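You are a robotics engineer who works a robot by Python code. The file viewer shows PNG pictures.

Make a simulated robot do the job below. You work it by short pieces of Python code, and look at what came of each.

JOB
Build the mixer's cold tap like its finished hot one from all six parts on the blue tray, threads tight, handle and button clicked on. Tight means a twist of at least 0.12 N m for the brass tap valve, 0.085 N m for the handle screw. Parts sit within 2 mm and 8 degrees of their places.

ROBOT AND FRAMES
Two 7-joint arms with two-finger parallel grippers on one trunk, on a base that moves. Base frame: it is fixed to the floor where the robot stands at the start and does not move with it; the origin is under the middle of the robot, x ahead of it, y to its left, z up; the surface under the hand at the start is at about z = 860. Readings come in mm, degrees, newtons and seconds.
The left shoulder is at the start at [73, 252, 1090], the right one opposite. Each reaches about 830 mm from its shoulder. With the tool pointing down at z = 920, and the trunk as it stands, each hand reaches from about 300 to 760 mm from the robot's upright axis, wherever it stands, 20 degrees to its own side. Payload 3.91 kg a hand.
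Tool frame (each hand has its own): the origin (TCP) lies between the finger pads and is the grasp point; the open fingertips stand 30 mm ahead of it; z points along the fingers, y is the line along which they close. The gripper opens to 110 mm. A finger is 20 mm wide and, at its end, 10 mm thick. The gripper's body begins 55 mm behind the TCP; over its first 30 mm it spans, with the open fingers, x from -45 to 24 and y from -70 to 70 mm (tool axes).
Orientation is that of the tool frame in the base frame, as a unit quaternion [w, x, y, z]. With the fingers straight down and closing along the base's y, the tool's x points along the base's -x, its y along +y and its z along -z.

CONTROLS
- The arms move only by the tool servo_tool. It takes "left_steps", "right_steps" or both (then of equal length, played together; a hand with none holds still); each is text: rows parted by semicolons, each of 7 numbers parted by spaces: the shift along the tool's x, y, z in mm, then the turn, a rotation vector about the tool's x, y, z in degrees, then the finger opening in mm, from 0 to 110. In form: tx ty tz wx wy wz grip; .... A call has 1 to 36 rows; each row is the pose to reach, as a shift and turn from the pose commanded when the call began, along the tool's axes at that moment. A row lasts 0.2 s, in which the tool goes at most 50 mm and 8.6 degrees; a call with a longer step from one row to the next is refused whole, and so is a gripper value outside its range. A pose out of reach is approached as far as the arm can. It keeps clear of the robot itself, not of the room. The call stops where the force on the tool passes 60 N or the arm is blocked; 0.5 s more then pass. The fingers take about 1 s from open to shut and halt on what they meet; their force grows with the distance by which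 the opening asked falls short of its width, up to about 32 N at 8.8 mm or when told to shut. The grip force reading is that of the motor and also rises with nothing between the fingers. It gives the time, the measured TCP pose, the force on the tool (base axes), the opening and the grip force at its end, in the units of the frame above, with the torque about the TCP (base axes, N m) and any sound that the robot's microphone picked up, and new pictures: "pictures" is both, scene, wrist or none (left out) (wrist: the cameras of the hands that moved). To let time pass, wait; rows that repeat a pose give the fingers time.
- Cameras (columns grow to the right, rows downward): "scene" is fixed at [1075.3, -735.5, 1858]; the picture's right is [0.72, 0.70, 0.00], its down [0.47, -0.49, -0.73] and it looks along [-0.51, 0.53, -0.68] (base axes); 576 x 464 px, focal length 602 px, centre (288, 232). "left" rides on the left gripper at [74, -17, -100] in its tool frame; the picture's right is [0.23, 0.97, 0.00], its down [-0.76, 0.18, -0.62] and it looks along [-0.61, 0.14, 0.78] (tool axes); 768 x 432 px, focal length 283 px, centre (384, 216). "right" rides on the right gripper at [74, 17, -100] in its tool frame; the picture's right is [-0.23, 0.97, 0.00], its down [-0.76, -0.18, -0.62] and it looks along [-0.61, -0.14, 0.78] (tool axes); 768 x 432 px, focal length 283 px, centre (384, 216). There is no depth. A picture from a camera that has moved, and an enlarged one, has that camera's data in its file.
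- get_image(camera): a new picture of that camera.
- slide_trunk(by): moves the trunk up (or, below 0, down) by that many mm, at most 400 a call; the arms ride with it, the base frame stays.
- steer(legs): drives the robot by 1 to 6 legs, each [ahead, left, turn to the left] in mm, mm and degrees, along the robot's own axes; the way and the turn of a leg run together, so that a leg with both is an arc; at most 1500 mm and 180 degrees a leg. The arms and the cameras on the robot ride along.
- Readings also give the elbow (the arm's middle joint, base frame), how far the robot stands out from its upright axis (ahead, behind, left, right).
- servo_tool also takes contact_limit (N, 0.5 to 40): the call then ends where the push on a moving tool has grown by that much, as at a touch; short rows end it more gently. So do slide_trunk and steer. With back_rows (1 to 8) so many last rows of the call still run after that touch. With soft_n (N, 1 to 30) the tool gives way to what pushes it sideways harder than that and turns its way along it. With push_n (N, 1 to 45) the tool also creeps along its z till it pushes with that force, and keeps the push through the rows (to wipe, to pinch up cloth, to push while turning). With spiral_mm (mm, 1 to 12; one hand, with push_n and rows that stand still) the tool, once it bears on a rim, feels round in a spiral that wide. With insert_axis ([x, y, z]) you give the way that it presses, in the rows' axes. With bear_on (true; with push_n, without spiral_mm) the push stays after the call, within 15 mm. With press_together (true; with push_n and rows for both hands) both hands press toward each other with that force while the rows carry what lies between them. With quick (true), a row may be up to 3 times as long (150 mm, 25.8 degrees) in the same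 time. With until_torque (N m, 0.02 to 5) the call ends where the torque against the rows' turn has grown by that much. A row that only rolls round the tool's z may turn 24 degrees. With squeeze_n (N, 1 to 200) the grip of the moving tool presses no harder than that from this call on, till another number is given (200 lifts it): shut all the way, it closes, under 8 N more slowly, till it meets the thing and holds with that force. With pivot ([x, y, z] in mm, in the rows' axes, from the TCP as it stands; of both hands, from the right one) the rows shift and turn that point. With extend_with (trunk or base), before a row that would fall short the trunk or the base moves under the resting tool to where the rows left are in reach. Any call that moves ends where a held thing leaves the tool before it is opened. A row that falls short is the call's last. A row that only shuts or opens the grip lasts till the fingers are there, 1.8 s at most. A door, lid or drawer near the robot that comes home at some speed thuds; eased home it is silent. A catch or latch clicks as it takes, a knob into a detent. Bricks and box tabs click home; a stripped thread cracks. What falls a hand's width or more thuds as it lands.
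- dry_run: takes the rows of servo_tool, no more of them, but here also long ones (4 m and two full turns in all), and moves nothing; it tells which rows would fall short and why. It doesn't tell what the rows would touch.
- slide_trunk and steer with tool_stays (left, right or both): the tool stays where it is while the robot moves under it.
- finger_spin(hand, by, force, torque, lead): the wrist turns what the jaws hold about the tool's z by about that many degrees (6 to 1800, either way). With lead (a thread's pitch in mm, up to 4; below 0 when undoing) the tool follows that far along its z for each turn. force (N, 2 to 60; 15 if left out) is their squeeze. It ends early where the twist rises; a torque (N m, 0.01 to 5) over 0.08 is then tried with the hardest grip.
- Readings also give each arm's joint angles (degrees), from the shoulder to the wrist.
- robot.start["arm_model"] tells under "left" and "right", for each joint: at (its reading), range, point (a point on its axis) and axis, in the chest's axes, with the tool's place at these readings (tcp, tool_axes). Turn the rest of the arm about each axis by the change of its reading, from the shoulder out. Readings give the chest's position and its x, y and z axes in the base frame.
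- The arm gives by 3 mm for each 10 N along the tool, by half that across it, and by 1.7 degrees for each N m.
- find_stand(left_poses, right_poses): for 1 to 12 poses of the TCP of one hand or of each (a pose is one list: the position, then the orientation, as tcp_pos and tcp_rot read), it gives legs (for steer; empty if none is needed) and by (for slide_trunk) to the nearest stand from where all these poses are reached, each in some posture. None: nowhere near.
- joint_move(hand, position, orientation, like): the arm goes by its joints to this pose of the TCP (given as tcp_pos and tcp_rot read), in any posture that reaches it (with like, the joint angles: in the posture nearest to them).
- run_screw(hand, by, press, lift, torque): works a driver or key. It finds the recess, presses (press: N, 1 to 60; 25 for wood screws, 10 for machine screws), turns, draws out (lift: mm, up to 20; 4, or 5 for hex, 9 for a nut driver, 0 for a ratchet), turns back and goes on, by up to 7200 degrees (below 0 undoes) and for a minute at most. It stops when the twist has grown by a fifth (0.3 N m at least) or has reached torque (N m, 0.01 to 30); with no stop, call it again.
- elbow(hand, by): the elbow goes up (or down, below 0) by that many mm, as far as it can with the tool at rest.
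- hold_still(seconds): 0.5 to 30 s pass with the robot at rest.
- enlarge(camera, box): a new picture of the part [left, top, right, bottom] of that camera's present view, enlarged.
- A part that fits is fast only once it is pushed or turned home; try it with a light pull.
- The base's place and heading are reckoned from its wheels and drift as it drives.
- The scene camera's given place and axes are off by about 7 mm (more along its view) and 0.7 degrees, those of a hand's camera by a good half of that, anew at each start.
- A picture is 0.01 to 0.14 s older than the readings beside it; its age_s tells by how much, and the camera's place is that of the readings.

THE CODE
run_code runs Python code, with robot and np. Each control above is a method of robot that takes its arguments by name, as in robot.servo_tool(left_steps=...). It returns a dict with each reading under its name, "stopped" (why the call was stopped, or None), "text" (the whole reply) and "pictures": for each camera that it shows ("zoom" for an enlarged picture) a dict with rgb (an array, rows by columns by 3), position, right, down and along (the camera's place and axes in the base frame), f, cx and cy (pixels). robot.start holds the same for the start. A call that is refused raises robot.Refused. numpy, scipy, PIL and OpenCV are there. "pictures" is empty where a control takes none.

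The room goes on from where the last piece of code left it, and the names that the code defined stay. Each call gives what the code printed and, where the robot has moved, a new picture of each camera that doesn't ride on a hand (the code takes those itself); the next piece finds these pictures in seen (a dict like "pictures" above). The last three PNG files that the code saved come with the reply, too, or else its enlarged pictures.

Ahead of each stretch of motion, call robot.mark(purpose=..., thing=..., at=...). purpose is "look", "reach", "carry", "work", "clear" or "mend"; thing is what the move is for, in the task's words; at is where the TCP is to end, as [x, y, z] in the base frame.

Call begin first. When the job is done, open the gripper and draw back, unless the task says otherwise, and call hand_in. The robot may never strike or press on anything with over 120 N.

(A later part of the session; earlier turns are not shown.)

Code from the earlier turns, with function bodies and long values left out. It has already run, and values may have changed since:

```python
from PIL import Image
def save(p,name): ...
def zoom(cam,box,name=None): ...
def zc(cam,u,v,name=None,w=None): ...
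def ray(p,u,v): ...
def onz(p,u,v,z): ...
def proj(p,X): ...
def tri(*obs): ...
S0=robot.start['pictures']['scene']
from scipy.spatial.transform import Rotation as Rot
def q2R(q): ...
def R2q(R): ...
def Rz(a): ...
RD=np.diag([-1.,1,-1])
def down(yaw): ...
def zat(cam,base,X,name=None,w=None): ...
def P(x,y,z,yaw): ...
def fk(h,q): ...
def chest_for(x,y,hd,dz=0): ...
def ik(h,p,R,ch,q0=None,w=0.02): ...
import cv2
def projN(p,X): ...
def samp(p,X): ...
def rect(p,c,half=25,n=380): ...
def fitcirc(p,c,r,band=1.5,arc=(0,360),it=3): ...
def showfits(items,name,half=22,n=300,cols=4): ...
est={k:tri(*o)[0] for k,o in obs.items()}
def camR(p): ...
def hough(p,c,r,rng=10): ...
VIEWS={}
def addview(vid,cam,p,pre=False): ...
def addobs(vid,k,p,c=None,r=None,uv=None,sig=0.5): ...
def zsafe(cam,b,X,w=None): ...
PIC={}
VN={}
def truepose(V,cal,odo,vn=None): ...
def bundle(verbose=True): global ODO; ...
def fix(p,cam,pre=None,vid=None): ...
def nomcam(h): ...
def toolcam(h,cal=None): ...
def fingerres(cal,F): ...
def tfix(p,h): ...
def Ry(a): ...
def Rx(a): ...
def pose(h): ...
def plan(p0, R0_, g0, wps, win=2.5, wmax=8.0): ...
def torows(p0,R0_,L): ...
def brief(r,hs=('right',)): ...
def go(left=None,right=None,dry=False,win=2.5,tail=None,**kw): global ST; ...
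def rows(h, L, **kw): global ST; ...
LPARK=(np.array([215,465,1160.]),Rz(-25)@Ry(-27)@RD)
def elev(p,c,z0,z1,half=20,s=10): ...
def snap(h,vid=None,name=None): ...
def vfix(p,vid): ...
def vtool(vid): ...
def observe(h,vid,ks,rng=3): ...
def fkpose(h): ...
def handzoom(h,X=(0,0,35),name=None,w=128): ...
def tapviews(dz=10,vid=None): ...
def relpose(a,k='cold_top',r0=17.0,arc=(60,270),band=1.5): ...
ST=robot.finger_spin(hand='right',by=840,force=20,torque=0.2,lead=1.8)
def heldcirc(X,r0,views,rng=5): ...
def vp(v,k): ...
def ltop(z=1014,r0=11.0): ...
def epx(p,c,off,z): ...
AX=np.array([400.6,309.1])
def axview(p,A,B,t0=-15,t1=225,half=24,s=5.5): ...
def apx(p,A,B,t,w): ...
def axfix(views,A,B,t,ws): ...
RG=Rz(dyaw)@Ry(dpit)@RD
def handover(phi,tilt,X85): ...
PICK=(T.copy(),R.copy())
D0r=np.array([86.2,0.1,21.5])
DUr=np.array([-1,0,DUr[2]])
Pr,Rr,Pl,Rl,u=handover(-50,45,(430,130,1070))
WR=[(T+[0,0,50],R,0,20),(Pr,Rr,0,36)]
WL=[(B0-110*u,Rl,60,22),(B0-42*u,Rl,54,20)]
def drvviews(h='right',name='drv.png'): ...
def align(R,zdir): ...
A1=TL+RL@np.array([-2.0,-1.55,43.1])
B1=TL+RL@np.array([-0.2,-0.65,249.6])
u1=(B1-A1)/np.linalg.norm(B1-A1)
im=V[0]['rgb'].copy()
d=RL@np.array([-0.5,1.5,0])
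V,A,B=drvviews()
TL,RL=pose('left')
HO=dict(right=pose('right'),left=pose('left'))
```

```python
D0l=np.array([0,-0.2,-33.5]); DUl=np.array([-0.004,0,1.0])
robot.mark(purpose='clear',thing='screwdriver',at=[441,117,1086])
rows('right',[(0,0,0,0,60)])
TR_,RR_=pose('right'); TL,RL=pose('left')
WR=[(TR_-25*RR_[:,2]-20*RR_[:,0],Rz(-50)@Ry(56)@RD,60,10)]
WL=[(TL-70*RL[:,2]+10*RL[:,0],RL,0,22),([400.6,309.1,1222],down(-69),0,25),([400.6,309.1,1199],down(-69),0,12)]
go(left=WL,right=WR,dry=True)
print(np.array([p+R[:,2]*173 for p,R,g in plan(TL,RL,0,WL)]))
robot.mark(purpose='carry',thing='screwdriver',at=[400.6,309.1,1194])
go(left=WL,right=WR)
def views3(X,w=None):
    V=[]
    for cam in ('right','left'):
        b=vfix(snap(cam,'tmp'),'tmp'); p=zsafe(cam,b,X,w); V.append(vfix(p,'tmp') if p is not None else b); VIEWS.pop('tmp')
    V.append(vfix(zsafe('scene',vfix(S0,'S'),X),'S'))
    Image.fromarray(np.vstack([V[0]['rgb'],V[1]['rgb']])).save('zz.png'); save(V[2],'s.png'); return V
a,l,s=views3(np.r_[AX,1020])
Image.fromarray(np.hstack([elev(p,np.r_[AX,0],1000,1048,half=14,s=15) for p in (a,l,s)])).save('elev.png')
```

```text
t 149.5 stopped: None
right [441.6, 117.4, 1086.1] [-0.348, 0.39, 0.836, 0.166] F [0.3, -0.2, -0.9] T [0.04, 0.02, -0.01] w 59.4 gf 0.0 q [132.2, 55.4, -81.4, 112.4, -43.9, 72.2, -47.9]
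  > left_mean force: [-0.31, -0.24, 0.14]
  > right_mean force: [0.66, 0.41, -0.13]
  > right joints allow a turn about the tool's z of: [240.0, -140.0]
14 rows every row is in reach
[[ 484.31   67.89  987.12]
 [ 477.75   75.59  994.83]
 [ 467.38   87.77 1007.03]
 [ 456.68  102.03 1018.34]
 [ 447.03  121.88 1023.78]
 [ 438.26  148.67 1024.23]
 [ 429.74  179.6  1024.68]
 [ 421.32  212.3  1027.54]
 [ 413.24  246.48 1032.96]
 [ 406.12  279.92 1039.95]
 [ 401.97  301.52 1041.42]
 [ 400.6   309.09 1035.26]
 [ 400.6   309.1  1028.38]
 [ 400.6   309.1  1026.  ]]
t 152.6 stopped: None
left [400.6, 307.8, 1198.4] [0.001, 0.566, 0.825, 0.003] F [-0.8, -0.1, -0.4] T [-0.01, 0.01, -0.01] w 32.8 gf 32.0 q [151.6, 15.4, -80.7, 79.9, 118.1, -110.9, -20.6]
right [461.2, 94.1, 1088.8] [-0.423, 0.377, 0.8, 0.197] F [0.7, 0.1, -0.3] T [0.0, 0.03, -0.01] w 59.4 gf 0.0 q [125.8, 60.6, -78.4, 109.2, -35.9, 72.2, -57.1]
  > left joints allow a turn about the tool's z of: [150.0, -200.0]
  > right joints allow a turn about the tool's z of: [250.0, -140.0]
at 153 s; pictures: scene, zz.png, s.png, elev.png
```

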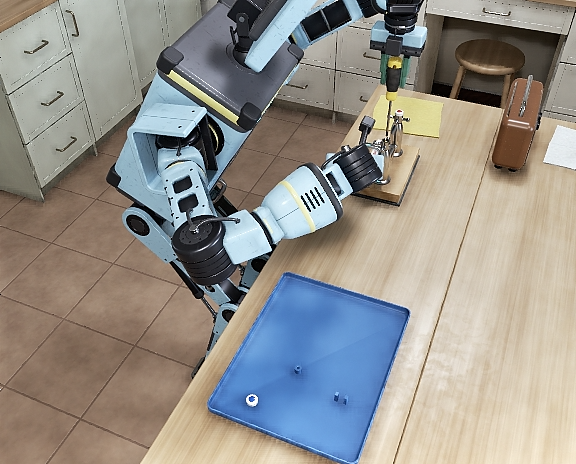

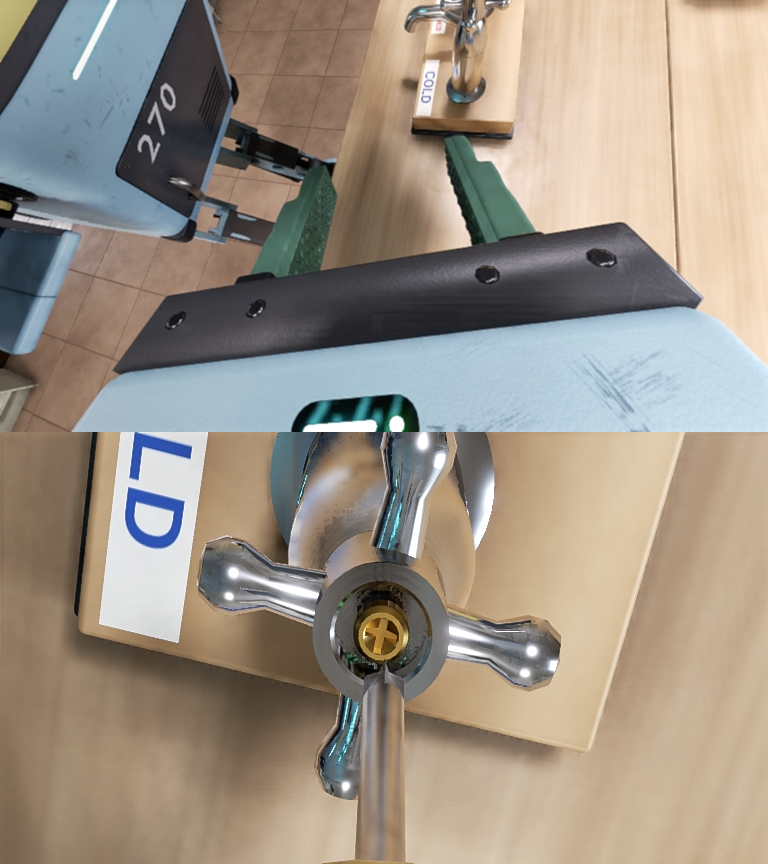

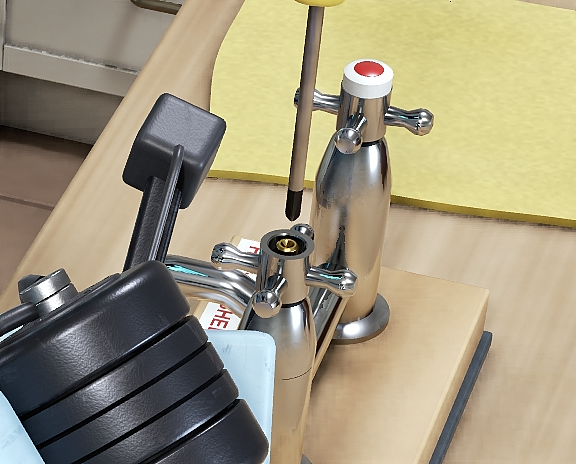

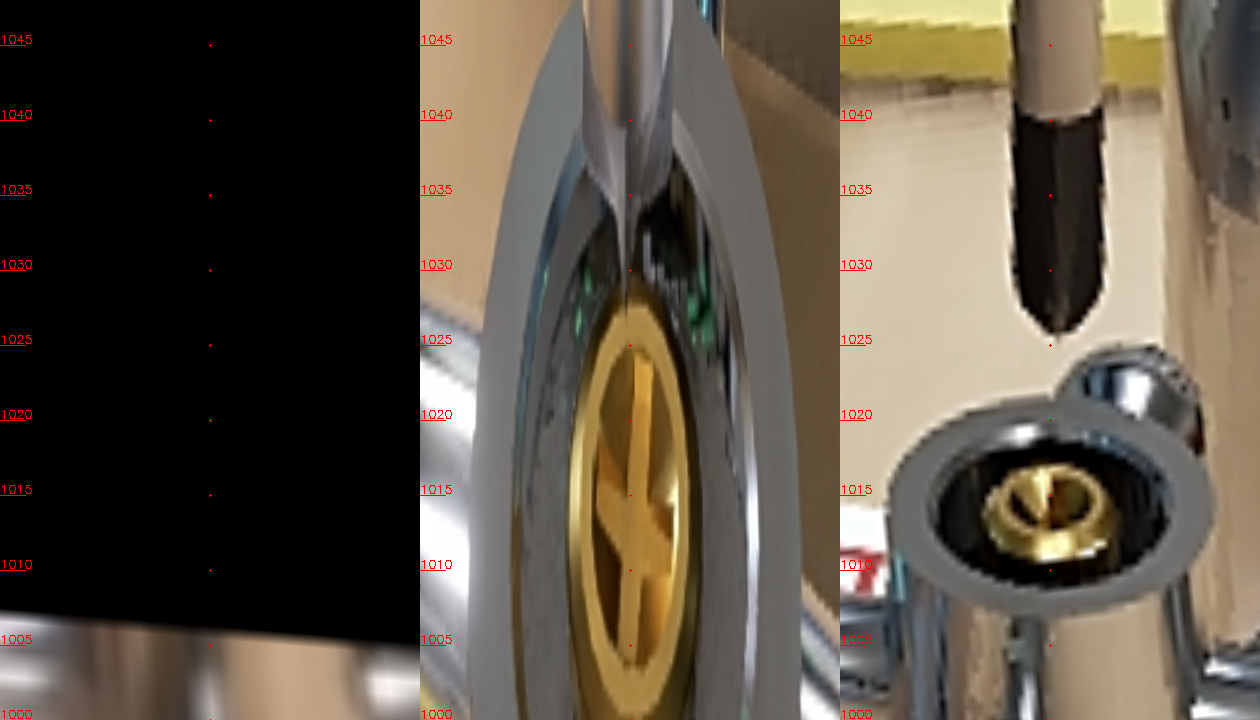

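```python
rows('left',[(-0.5,0.9,-3.5,0,0),(-0.6,1.1,-6,0,0)])
robot.mark(purpose='work',thing='handle screw',at=[400.6,309.1,1182])
ST=robot.run_screw(hand='left',by=2200,press=10,lift=4,torque=0.14); brief(ST,['left'])
a,l,s=views3(np.r_[AX,1015])
Image.fromarray(np.hstack([elev(p,np.r_[AX,0],990,1038,half=14,s=15) for p in (l,s)])).save('elev.png')
```

```text
t 153.4 stopped: None
left [400.0, 310.1, 1192.6] [0.001, 0.566, 0.825, 0.002] F [0.1, -0.5, -0.9] T [-0.02, -0.02, 0.02] w 32.8 gf 31.9 q [150.9, 16.1, -80.7, 81.4, 117.8, -110.3, -20.1]
  > left joints allow a turn about the tool's z of: [150.0, -200.0]
t 215.5 stopped: None
left [400.3, 309.7, 1185.7] [-0.002, 1.0, 0.019, 0.003] F [0.0, -0.8, -1.0] T [0.01, 0.0, 0.02] w 32.8 gf 31.9 q [143.7, 14.7, -70.8, 82.3, 110.9, -116.3, -125.4]
  > turned: 949.0
at 216 s; pictures: scene, zz.png, s.png, elev.png
```

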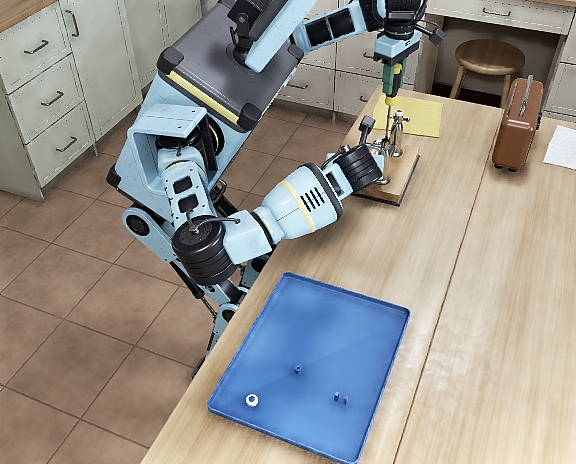

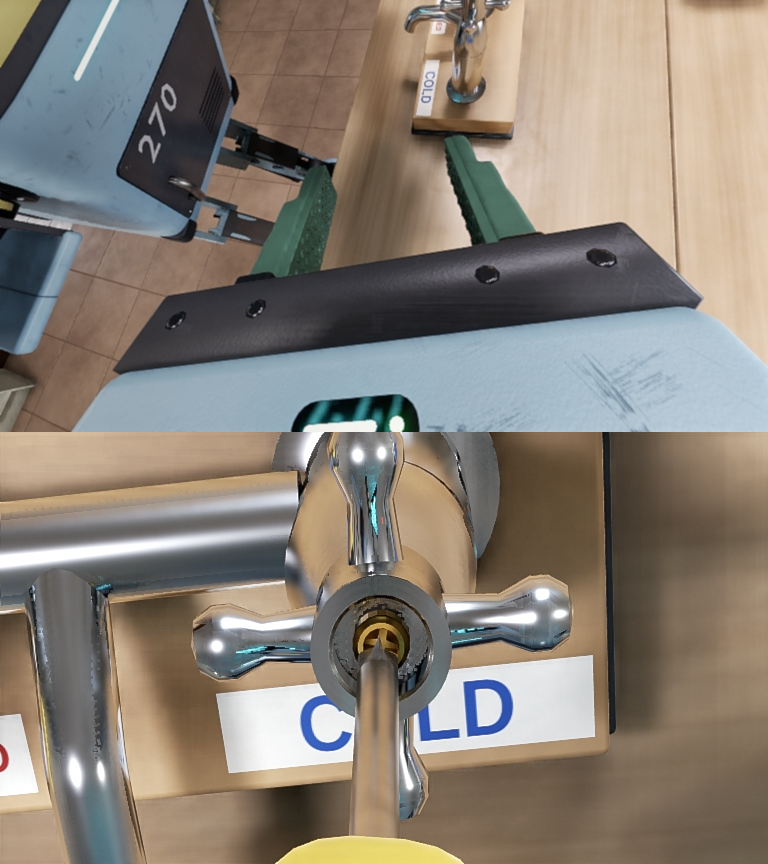

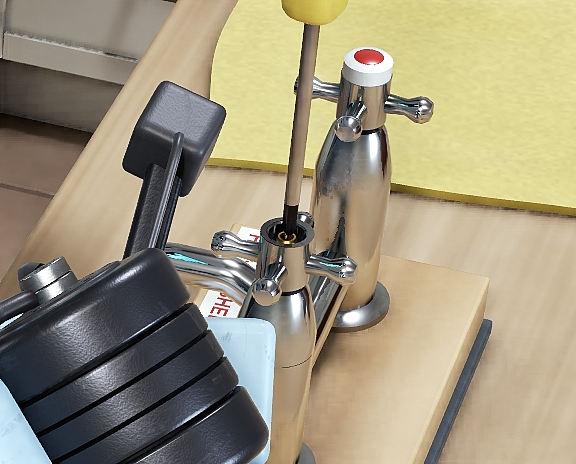

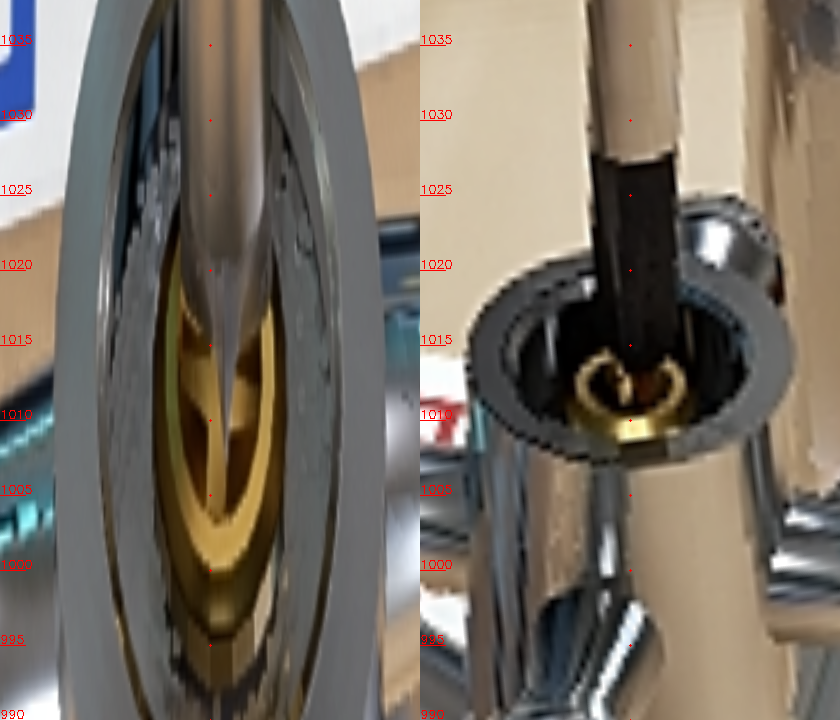

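```python
ST=robot.run_screw(hand='left',by=1200,press=10,lift=4,torque=0.14); brief(ST,['left'])
a,l,s=views3(np.r_[AX,1015])
Image.fromarray(np.hstack([elev(p,np.r_[AX,0],990,1038,half=14,s=15) for p in (l,s)])).save('elev.png')
```

```text
t 236.1 stopped: the twist has grown
left [399.5, 309.5, 1181.3] [0.002, 0.996, 0.085, 0.004] F [-0.7, 0.4, -0.4] T [-0.02, 0.02, 0.0] w 32.7 gf 31.6 q [142.9, 15.1, -70.5, 83.4, 110.5, -115.8, -117.5]
  > turned: 440.0
  > stopped: the twist has grown
at 236 s; pictures: scene, zz.png, s.png, elev.png
```

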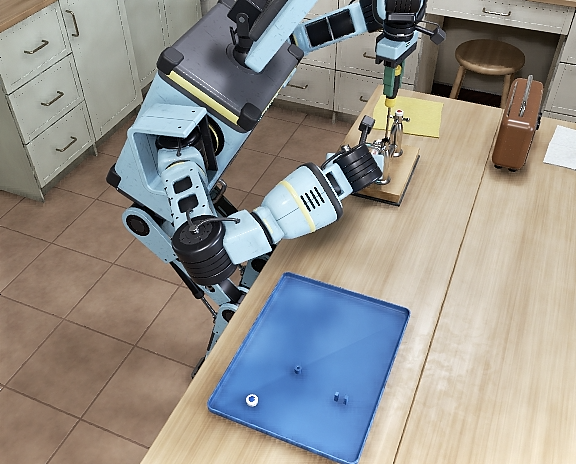

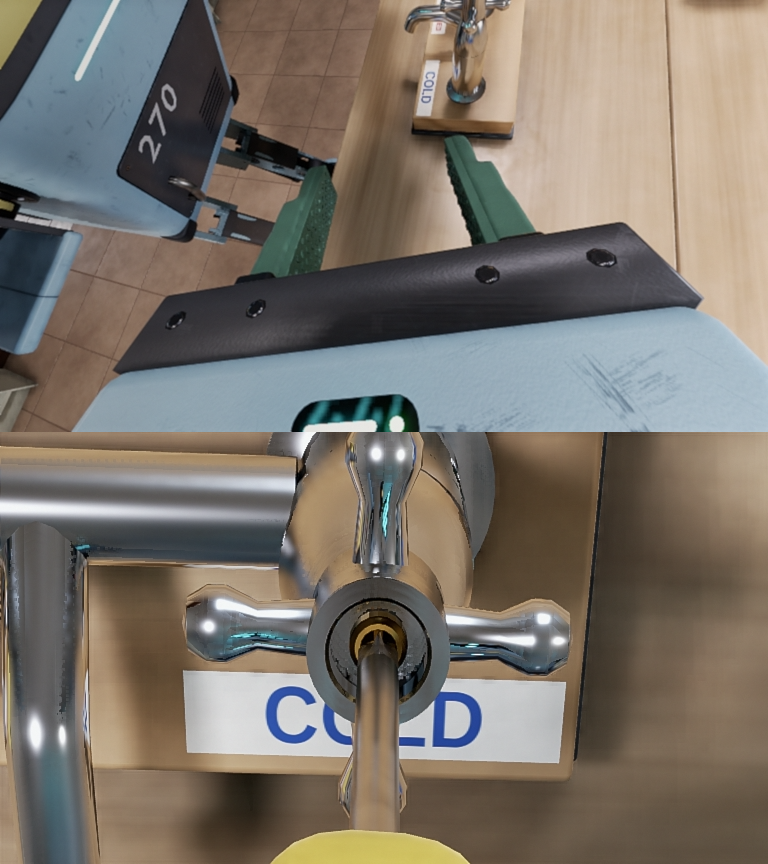

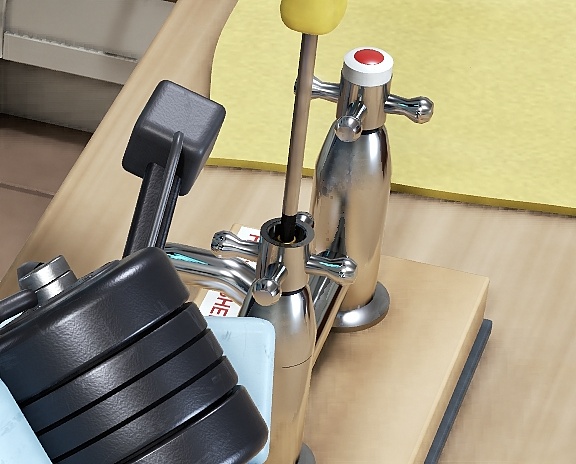

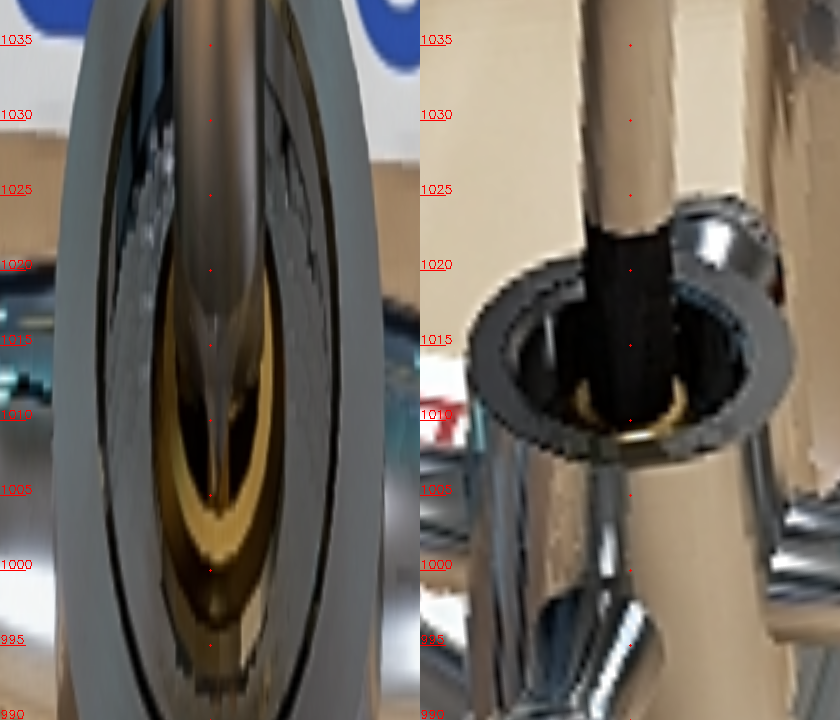

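```python
q0=ST['left_tcp_rot']
rows('left',[(0,0,-1.6,0,0),(0,0,-3.2,0,0)]+[(0,0,-3.2,0.35*i,0) for i in range(1,31)],until_torque=0.125)
print('rolled',np.degrees(Rot.from_matrix(q2R(q0).T@q2R(ST['left_tcp_rot'])).as_rotvec()))
a,l,s=views3(np.r_[AX,1015])
```

```text
t 238.6 stopped: stopped in row 11 (left hand): the torque grew by the amount asked; the commanded pose is now the measured one
left [399.2, 309.3, 1181.3] [0.0, 0.998, 0.063, 0.005] F [0.1, -0.1, 0.6] T [0.0, -0.04, 0.07] w 32.7 gf 32.1 q [150.4, 17.0, -81.5, 83.6, 117.5, -108.4, -123.2]
  > left joints allow a turn about the tool's z of: [50.0, -300.0]
  > stopped in row 11 (left hand): the torque grew by the amount asked; the commanded pose is now the measured one
rolled [0.21 0.13 2.53]
at 239 s; pictures: scene, zz.png, s.png
```

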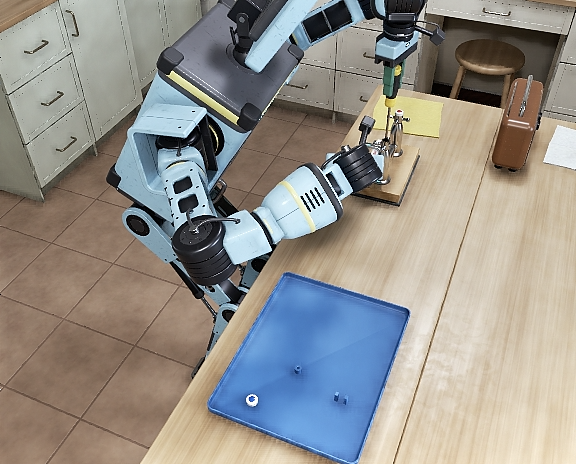

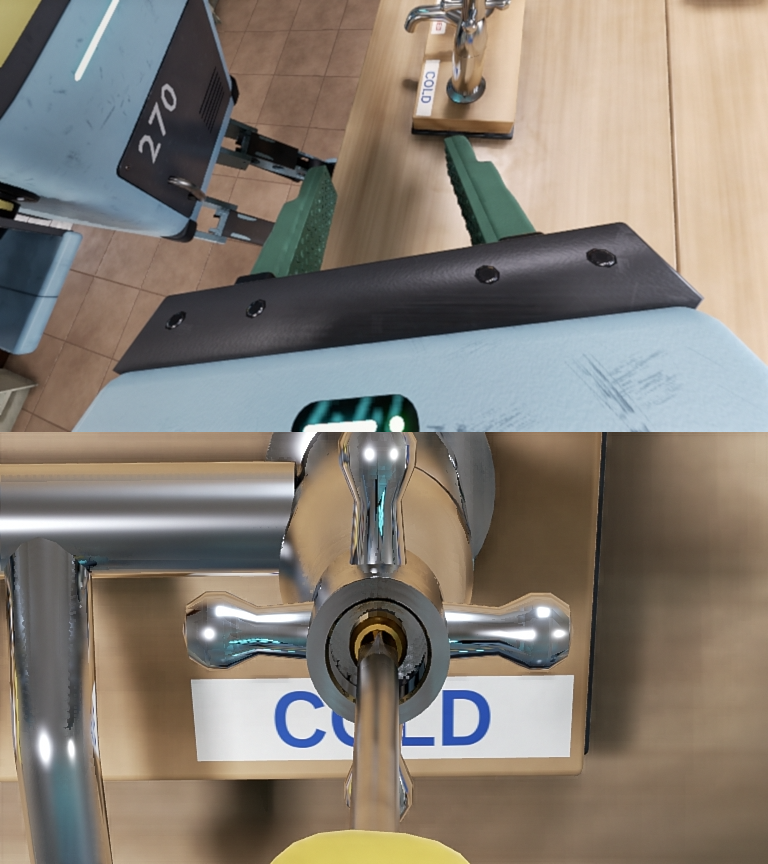

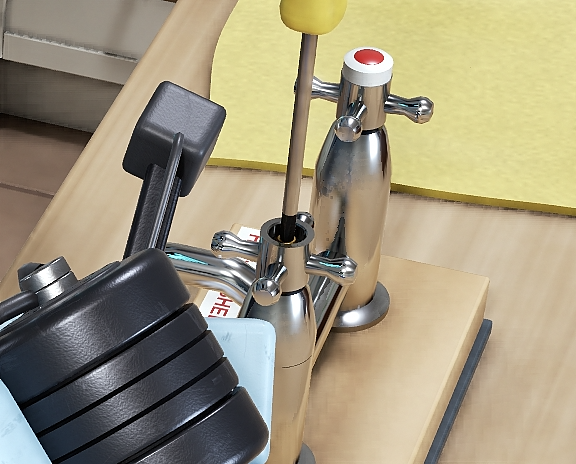

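```python
TR_,RR_=pose('right'); TL,RL=pose('left')
M=RR_@HO['right'][1].T; Rt=M@HO['left'][1]; Pt=TR_+M@(HO['left'][0]-HO['right'][0])
WL=[(TL+[0,0,32],RL,0,13),(Pt-55*Rt[:,2]+25*Rt[:,0],Rt,0,25),(Pt,Rt,0,16)]
go(left=WL,dry=True)
for p,R,g in plan(TL,RL,0,WL):
    pts=np.array([RR_.T@(p+R[:,2]*t-TR_) for t in np.linspace(-30,173,30)]); j=np.linalg.norm(pts-[0,0,20],axis=1).argmin()
    print(p+R[:,2]*173,pts[j],pts[-1])
```

```text
25 rows every row is in reach
[ 400.42  309.3  1010.57] [108.63  90.88 174.02] [ 50.54  91.79 213.06]
[ 400.42  309.3  1018.07] [103.21  91.02 177.6 ] [ 56.73  91.75 208.83]
[ 400.28  308.6  1029.22] [106.37  90.59 174.88] [ 65.68  91.14 202.17]
[ 399.18  302.54 1035.55] [103.72  86.54 172.24] [ 68.65  86.38 195.34]
[ 397.37  290.1  1035.67] [ 93.54  78.18 169.68] [ 63.97  77.04 188.37]
[ 395.9   273.86 1032.49] [ 78.82  67.41 166.42] [ 54.79  65.54 180.66]
[ 395.41  257.52 1029.63] [ 69.9   57.45 158.78] [ 45.47  54.73 172.19]
[ 395.93  241.24 1027.1 ] [ 60.92  48.17 150.57] [ 36.08  44.73 163.03]
[ 397.45  225.15 1024.87] [ 51.92  39.63 141.88] [ 26.68  35.62 153.31]
[ 399.92  209.41 1022.91] [ 42.95  31.89 132.81] [ 17.3   27.47 143.14]
[ 403.32  194.13 1021.18] [ 34.04  24.99 123.48] [  8.    20.31 132.64]
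[ 407.56  179.45 1019.66] [ 25.23  18.95 113.98] [ -1.19  14.19 121.96]
[ 412.57  165.47 1018.3 ] [ 16.55  13.79 104.45] [-10.21   9.11 111.22]
[ 418.26  152.29 1017.04] [14.82 10.6  93.59] [-19.03   5.07 100.57]
[ 424.51  140.   1015.86] [ 6.58  7.05 84.6 ] [-27.61   2.03  90.15]
[ 431.22  128.67 1014.69] [ 5.46  5.12 75.06] [-35.91  -0.06  80.08]
[ 438.24  118.34 1013.49] [ 4.67  3.54 66.41] [-43.93  -1.26  70.5 ]
[ 445.46  109.05 1012.21] [ 4.18  2.16 58.67] [-51.62  -1.64  61.51]
[ 452.78  100.72 1010.59] [ 3.75  0.86 51.83] [-59.2   -1.34  53.27]
[ 460.46   92.31 1006.74] [ 1.19 -0.03 45.57] [-68.8   -0.79  46.05]
[ 468.63   82.9  1000.3 ] [ 2.85 -0.39 39.31] [-81.15  -0.49  39.4 ]
[477.15  72.68 992.24] [ 2.69 -0.34 32.87] [-95.31  -0.44  32.96]
[485.21  63.   984.59] [ 3.27 -0.28 26.77] [-108.73   -0.39   26.88]
[490.3   56.88 979.75] [ 1.78 -0.24 22.92] [-117.22   -0.36   23.03]
[492.06  54.77 978.09] [-1.14 -0.23 21.59] [-120.14   -0.35   21.7 ]
at 239 s; pictures: scene
```

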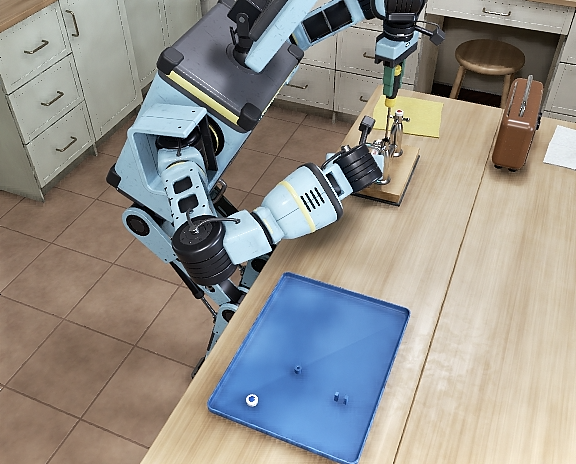

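```python
robot.mark(purpose='carry',thing='screwdriver',at=Pt.round(1).tolist())
go(left=WL)
V,A,B=drvviews('right'); TL,RL=pose('left'); print(RL.T@(A-TL),RL.T@(B-TL))
s=vfix(zsafe('scene',vfix(S0,'S'),np.r_[AX,1015],w=48),'S'); save(s,'s.png')
```

```text
t 244.1 stopped: None
left [432.3, 129.3, 1121.8] [0.264, 0.401, 0.867, -0.13] F [-0.4, 0.1, -0.4] T [0.03, 0.02, 0.03] w 32.7 gf 32.0 q [151.6, 10.9, -90.5, 99.6, 112.0, -57.1, 17.6]
  > left joints allow a turn about the tool's z of: [190.0, -170.0]
[  2.34  -0.63 -33.28] [  1.01   0.16 173.21]
at 244 s; pictures: scene, zz.png, drv.png, s.png
```

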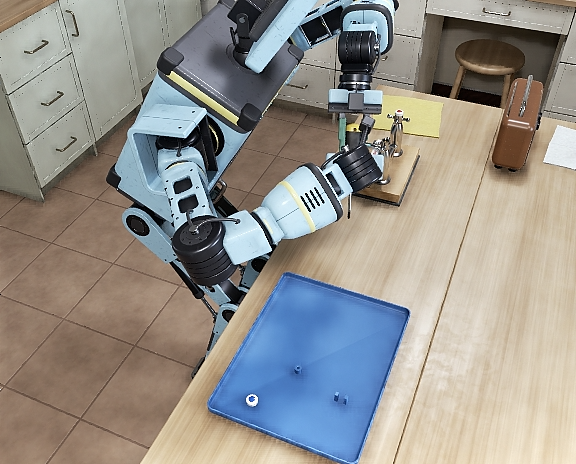

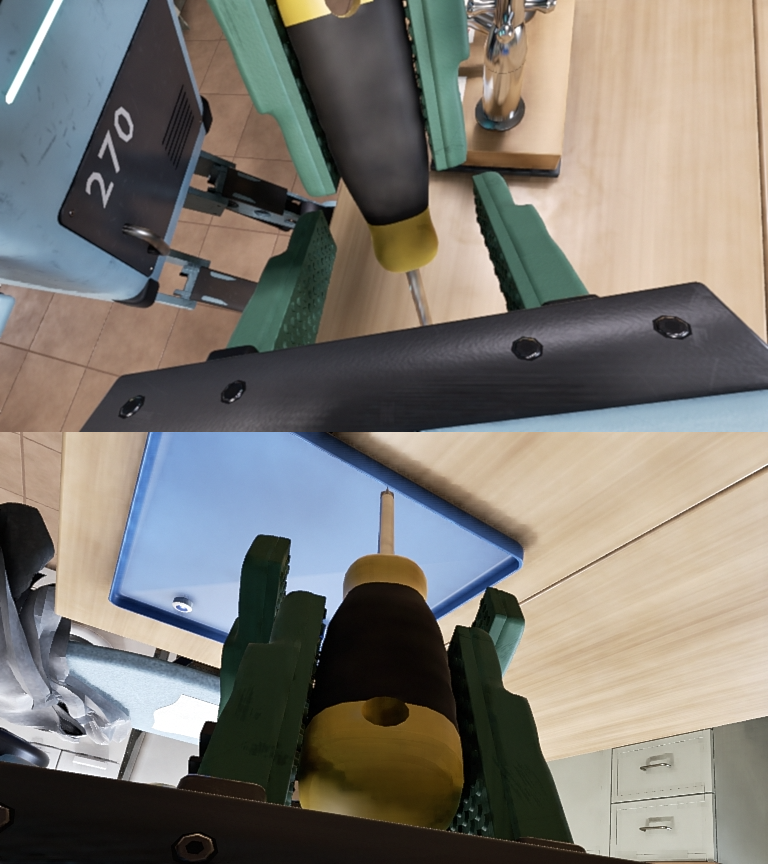

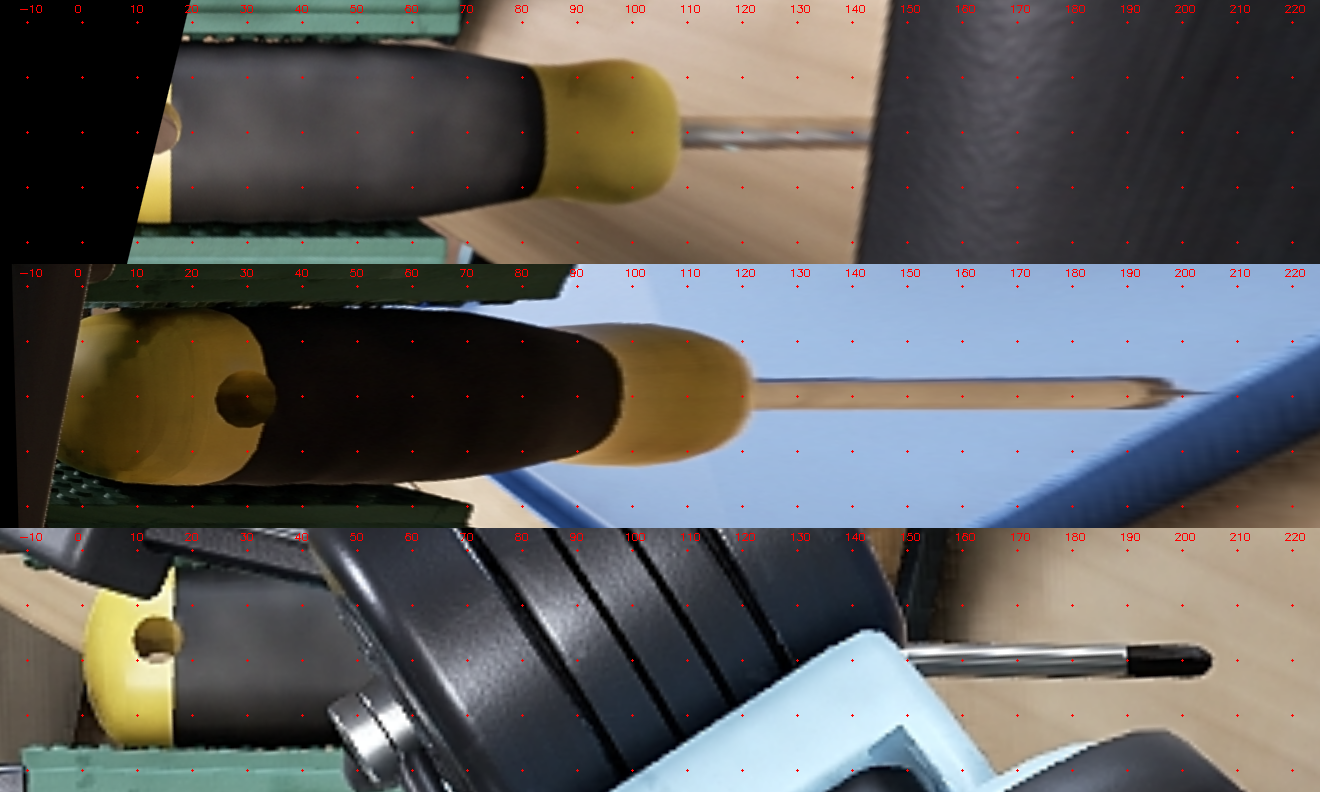

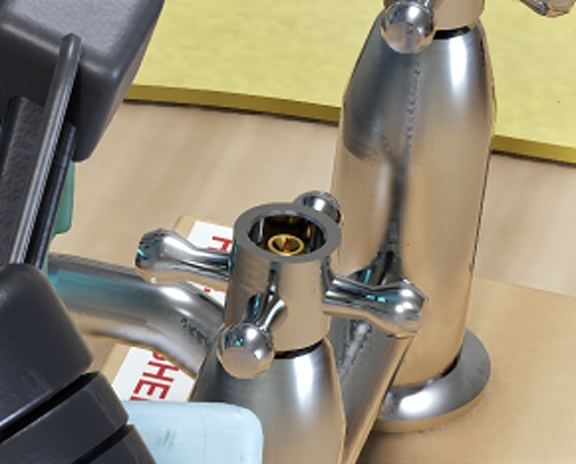

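```python
robot.mark(purpose='reach',thing='screwdriver',at=TR_.round(1).tolist())
rows('right',[(0,0,0,0,0),(0,0,0,0,0)],squeeze_n=200)
assert 24<ST['right_width']<30 and ST['right_grip_force']>25
robot.mark(purpose='clear',thing='screwdriver',at=Pt.round(1).tolist())
rows('left',[(0,0,0,0,56)])
TR_,RR_=pose('right'); TL,RL=pose('left')
WL=[(TL-65*RL[:,2],RL,60,20),(*LPARK,90,28)]
WR=[(TR_-30*RR_[:,0],RR_,0,8),(PICK[0]+[0,0,50],RG,0,36),(PICK[0]+[0,0,6],RG,0,16)]
go(left=WL,right=WR,dry=True)
print(np.array([np.r_[p+R[:,2]*30,p+R@[74,-17,-100]] for p,R,g in plan(TL,RL,0,WL)]).min(0))
robot.mark(purpose='carry',thing='screwdriver',at=(PICK[0]-[0,0,1.5]).round(1).tolist())
go(left=WL,right=WR)
T,R=pose('right'); print(T-PICK[0])
s=vfix(zoom('scene',[240,290,400,419]),'S'); save(s,'s.png')
```

```text
t 245.0 stopped: None
right [461.2, 94.1, 1089.2] [-0.423, 0.377, 0.8, 0.197] F [0.1, 1.8, 0.2] T [0.01, -0.03, -0.01] w 26.3 gf 31.6 q [126.1, 60.5, -78.2, 109.2, -35.8, 72.4, -56.9]
  > left_mean force: [-0.24, -0.11, -0.68]
  > right_mean force: [-0.14, 0.36, 0.2]
  > right joints allow a turn about the tool's z of: [250.0, -140.0]
t 245.6 stopped: None
left [430.7, 132.1, 1120.5] [0.263, 0.402, 0.867, -0.13] F [0.3, -1.0, 0.0] T [0.02, -0.01, -0.03] w 55.7 gf 0.0 q [151.5, 11.1, -90.4, 99.8, 112.0, -57.2, 17.6]
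  > left_mean force: [-0.05, -0.12, -0.22]
  > right_mean force: [0.15, 0.25, -0.01]
  > left joints allow a turn about the tool's z of: [190.0, -170.0]
20 rows every row is in reach
[ 227.34  120.41 1099.39  106.91  212.88 1165.73]
t 249.9 stopped: None
left [215.2, 462.4, 1159.7] [0.229, 0.209, 0.949, -0.05] F [0.4, 0.1, -0.1] T [-0.01, 0.0, 0.02] w 89.7 gf 0.0 q [148.2, 72.8, -69.1, 127.6, 121.5, -93.7, 16.0]
right [611.1, -184.4, 903.4] [-0.031, -0.171, 0.985, -0.005] F [0.1, 0.0, -0.5] T [-0.01, 0.03, -0.02] w 26.3 gf 32.1 q [113.4, 78.2, -81.7, 99.9, -89.4, 94.9, -154.1]
  > left joints allow a turn about the tool's z of: [190.0, -160.0]
  > right joints allow a turn about the tool's z of: [320.0, -10.0]
[ 1.31 -0.05  5.96]
at 250 s; pictures: scene, s.png
```

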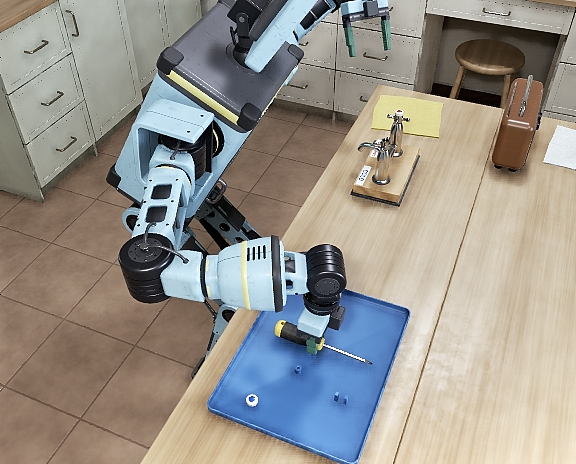

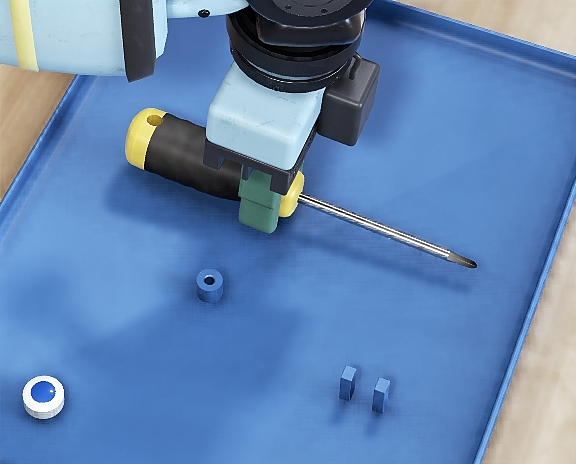

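```python
rows('right',[(0,0,-z,0,0) for z in (2,4,5.5,6.5,7.5,8.5,9.3)],contact_limit=2.5)
robot.mark(purpose='clear',thing='screwdriver',at=(PICK[0]).round(1).tolist())
rows('right',[(0,0,0,0,44)])
print(est['button_top'])
BT=est['button_top']
robot.mark(purpose='reach',thing='blue button',at=(BT+[0,0,25.3]).round(1).tolist())
T,R=pose('right')
go(right=[(T+[0,0,45],R,44,18),(BT+[0,0,65],down(-45),36,30),(BT+[0,0,38],down(-45),36,16)])
it=observe('right','R14',['button_top'],5); print(pose('right')[0]); save(PIC['R14','button_top'],'a.png')
Image.fromarray(np.hstack([elev(vp(v,'button_top'),BT,848,886,half=14,s=15) for v in ('S','L0','R1')])).save('elev.png')
```

```text
t 251.8 stopped: stopped in row 7 (right hand): the force on the tool changed by as much as was asked; the commanded pose now lies on the row's line, as far along as the tool got
right [610.0, -185.6, 897.2] [-0.032, -0.17, 0.985, -0.004] F [-0.5, 0.0, -0.3] T [-0.03, -0.04, 0.0] w 26.3 gf 31.7 q [112.7, 78.3, -81.8, 100.1, -89.7, 94.1, -153.9]
  > right joints allow a turn about the tool's z of: [320.0, -10.0]
  > stopped in row 7 (right hand): the force on the tool changed by as much as was asked; the commanded pose now lies on the row's line, as far along as the tool got
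t 252.3 stopped: None
right [610.0, -185.5, 897.1] [-0.032, -0.17, 0.985, -0.004] F [0.1, -0.6, -0.6] T [0.04, 0.01, -0.03] w 44.5 gf 0.1 q [112.7, 78.3, -81.8, 100.2, -89.7, 94.1, -153.9]
  > left_mean force: [-0.29, 0.13, -0.38]
  > right_mean force: [-0.07, -0.52, 0.06]
  > right joints allow a turn about the tool's z of: [320.0, -10.0]
[ 605.95 -358.07  871.85]
t 255.8 stopped: None
right [605.7, -359.2, 909.9] [0.003, 0.381, 0.924, -0.001] F [-0.3, -0.2, 0.3] T [0.02, -0.02, 0.01] w 35.6 gf 0.0 q [108.8, 95.0, -78.2, 90.2, -89.2, 90.1, -115.9]
  > right joints allow a turn about the tool's z of: [280.0, -50.0]
R14 button_top [ 606.19 -358.82  871.85] [ 0.24 -0.75  0.  ] 10.6 0.016
[ 605.97 -359.81  909.28]
at 256 s; pictures: scene, a.png, elev.png
```

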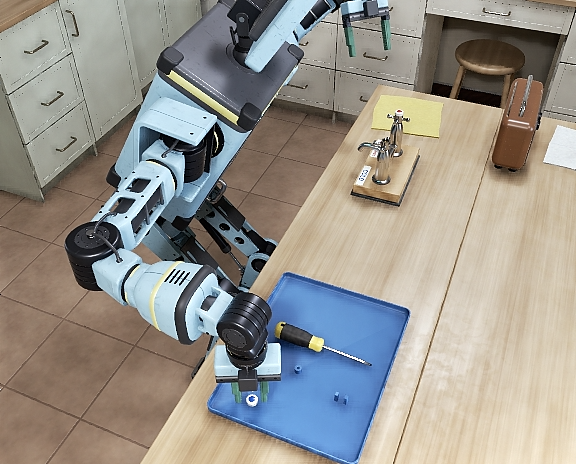

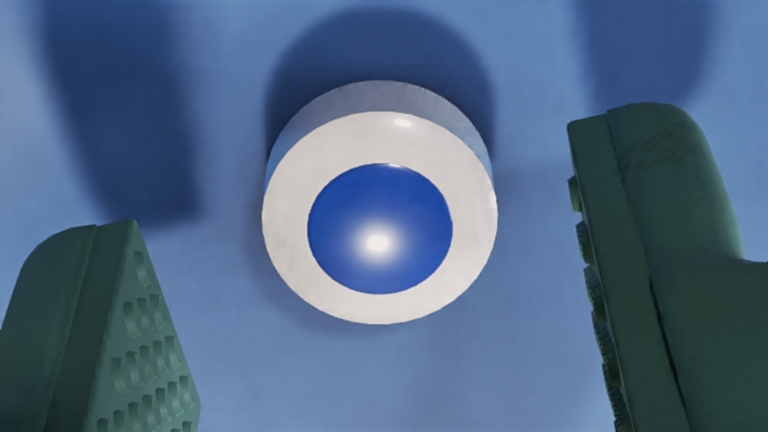

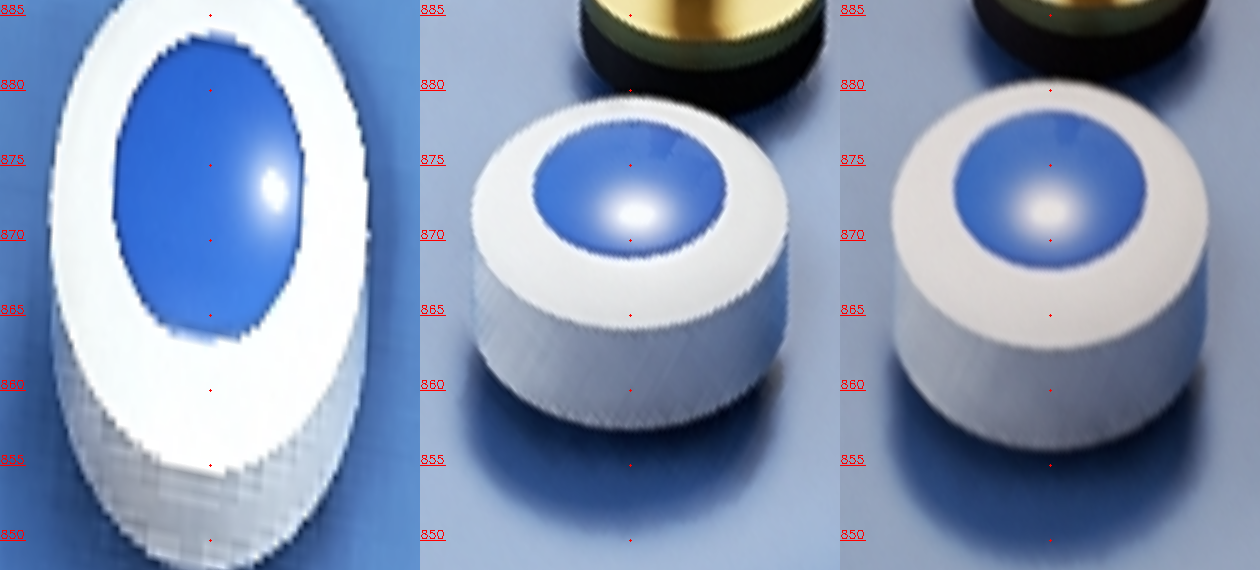

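```python
bundle(False); BT=est['button_top']; T=vtool('R14')[0]; d=BT+[0,0,25.0]-T; print(T,BT,d)
go(right=[(pose('right')[0]+d,down(-45),30,8)],win=1.5,tail=[0,0],squeeze_n=25)
b=snap('right','tmp'); a=vfix(zsafe('right',vfix(b,'tmp'),BT),'tmp'); save(a,'a.png')
c,r=hough(a,BT,10.56,3); c,r,e=fitcirc(a,c,r,0.4); T,R=vtool('tmp'); VIEWS.pop('tmp'); BH=R.T@(c-T); print(T,c,r,e,BH)
s=vfix(zsafe('scene',vfix(S0,'S'),BT,w=48),'S'); save(s,'s.png')
```

```text
[ 605.85 -359.36  909.07] [ 605.97 -358.21  871.97] [  0.12   1.15 -12.1 ]
t 257.4 stopped: None
right [605.4, -357.5, 897.6] [0.0, 0.383, 0.924, 0.001] F [-0.2, -0.2, 0.0] T [0.0, -0.02, 0.0] w 19.6 gf 25.2 q [107.6, 94.8, -79.1, 90.3, -88.9, 88.1, -115.4]
  > left_mean force: [-0.15, -0.53, -0.04]
  > right_mean force: [0.29, -0.39, 0.08]
  > right joints allow a turn about the tool's z of: [280.0, -50.0]
[ 605.38 -357.59  896.61] [ 605.81 -358.02  871.97] 10.590144306694539 0.02634551263950602 [-0.63 -0.01 24.63]
at 257 s; pictures: scene, a.png, s.png
```

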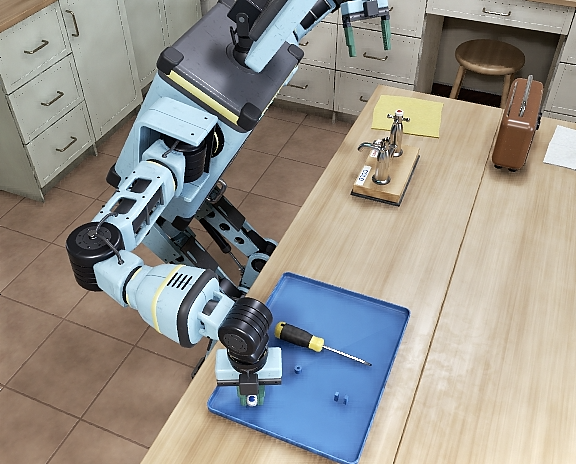

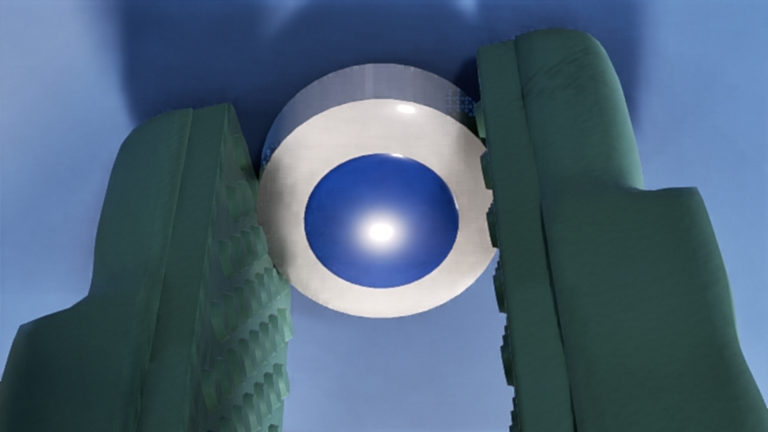

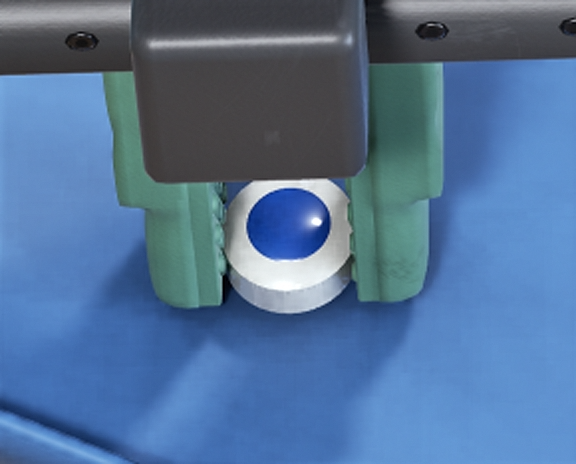

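```python
L3=snap('left','L3'); VN['L3']=np.zeros(6)
l=vfix(zsafe('left',vfix(L3,'L3'),np.r_[AX,1014]),'L3'); s=vfix(zsafe('scene',vfix(S0,'S'),np.r_[AX,1014]),'S')
HT,o=heldcirc(np.r_[AX,1014.3],11.0,(l,s),4)
def tapviews(dz=10,vid=None):
    b=snap('right','tmp'); X=est['cold_top']+[0,0,dz]
    a=vfix(zsafe('right',vfix(b,'tmp'),X),'tmp'); VIEWS.pop('tmp',None)
    l=vfix(zsafe('left',vfix(L3,'L3'),X),'L3'); s=vfix(zsafe('scene',fix(S0,'scene'),X),'S')
    Image.fromarray(np.vstack([a['rgb'],l['rgb']])).save('zz.png'); save(s,'s.png'); print('tcp',pose('right')[0]); return a,l,s
robot.mark(purpose='carry',thing='blue button',at=[400.2,309.5,1045.5])
go(right=[(T+[0,0,40],down(-45),0,20),([585,-285,1020],down(-45),0,44),([400,308.5,1085],down(-45),0,47),([400,308.5,1058],down(-45),0,14)])
a,l,s=tapviews(66)
T,R=pose('right'); X,o=heldcirc(T+R@BH,10.55,(a,l,s),4); XB=tri(*o[1:])[0]
c,r,e=fitcirc(a,np.r_[AX,1014.3],11.05,1.5,arc=(50,215)); print('R: handle',c,r,e,'button',T+R@BH); print('delta',HT-XB)
Image.fromarray(np.hstack([elev(p,np.r_[AX,0],1000,1048,half=14,s=15) for p in (a,l,s)])).save('elev.png')
```

```text
[ 402.71  307.95 1014.3 ] 11.08 0.065
[ 400.62  309.11 1014.3 ] 11.02 0.077
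all (array([ 401.32,  308.51, 1015.03]), array([0.29, 0.29]))
t 262.5 stopped: None
right [400.4, 309.3, 1059.8] [0.0, 0.383, 0.924, 0.001] F [-0.1, -0.5, 0.8] T [0.0, -0.04, -0.01] w 19.6 gf 24.4 q [139.1, 3.7, -85.8, 83.1, -72.0, 97.3, -29.6]
  > right joints allow a turn about the tool's z of: [220.0, -140.0]
tcp [ 400.49  309.31 1059.56]
[ 400.89  308.87 1034.93] 10.58 0.029
[ 401.65  309.06 1034.93] 10.14 0.104
[ 401.8   308.37 1034.93] 10.55 0.103
all (array([ 401.36,  308.89, 1034.73]), array([0.42, 0.38, 0.22]))
L+S (array([ 401.72,  308.81, 1034.75]), array([0.18, 0.18]))
R: handle [ 400.53  308.77 1014.3 ] 11.07047340134628 0.030969845409454244 button [ 400.92  308.88 1034.93]
delta [ -0.4   -0.3  -19.72]
at 262 s; pictures: scene, s.png, fits.png, elev.png
```

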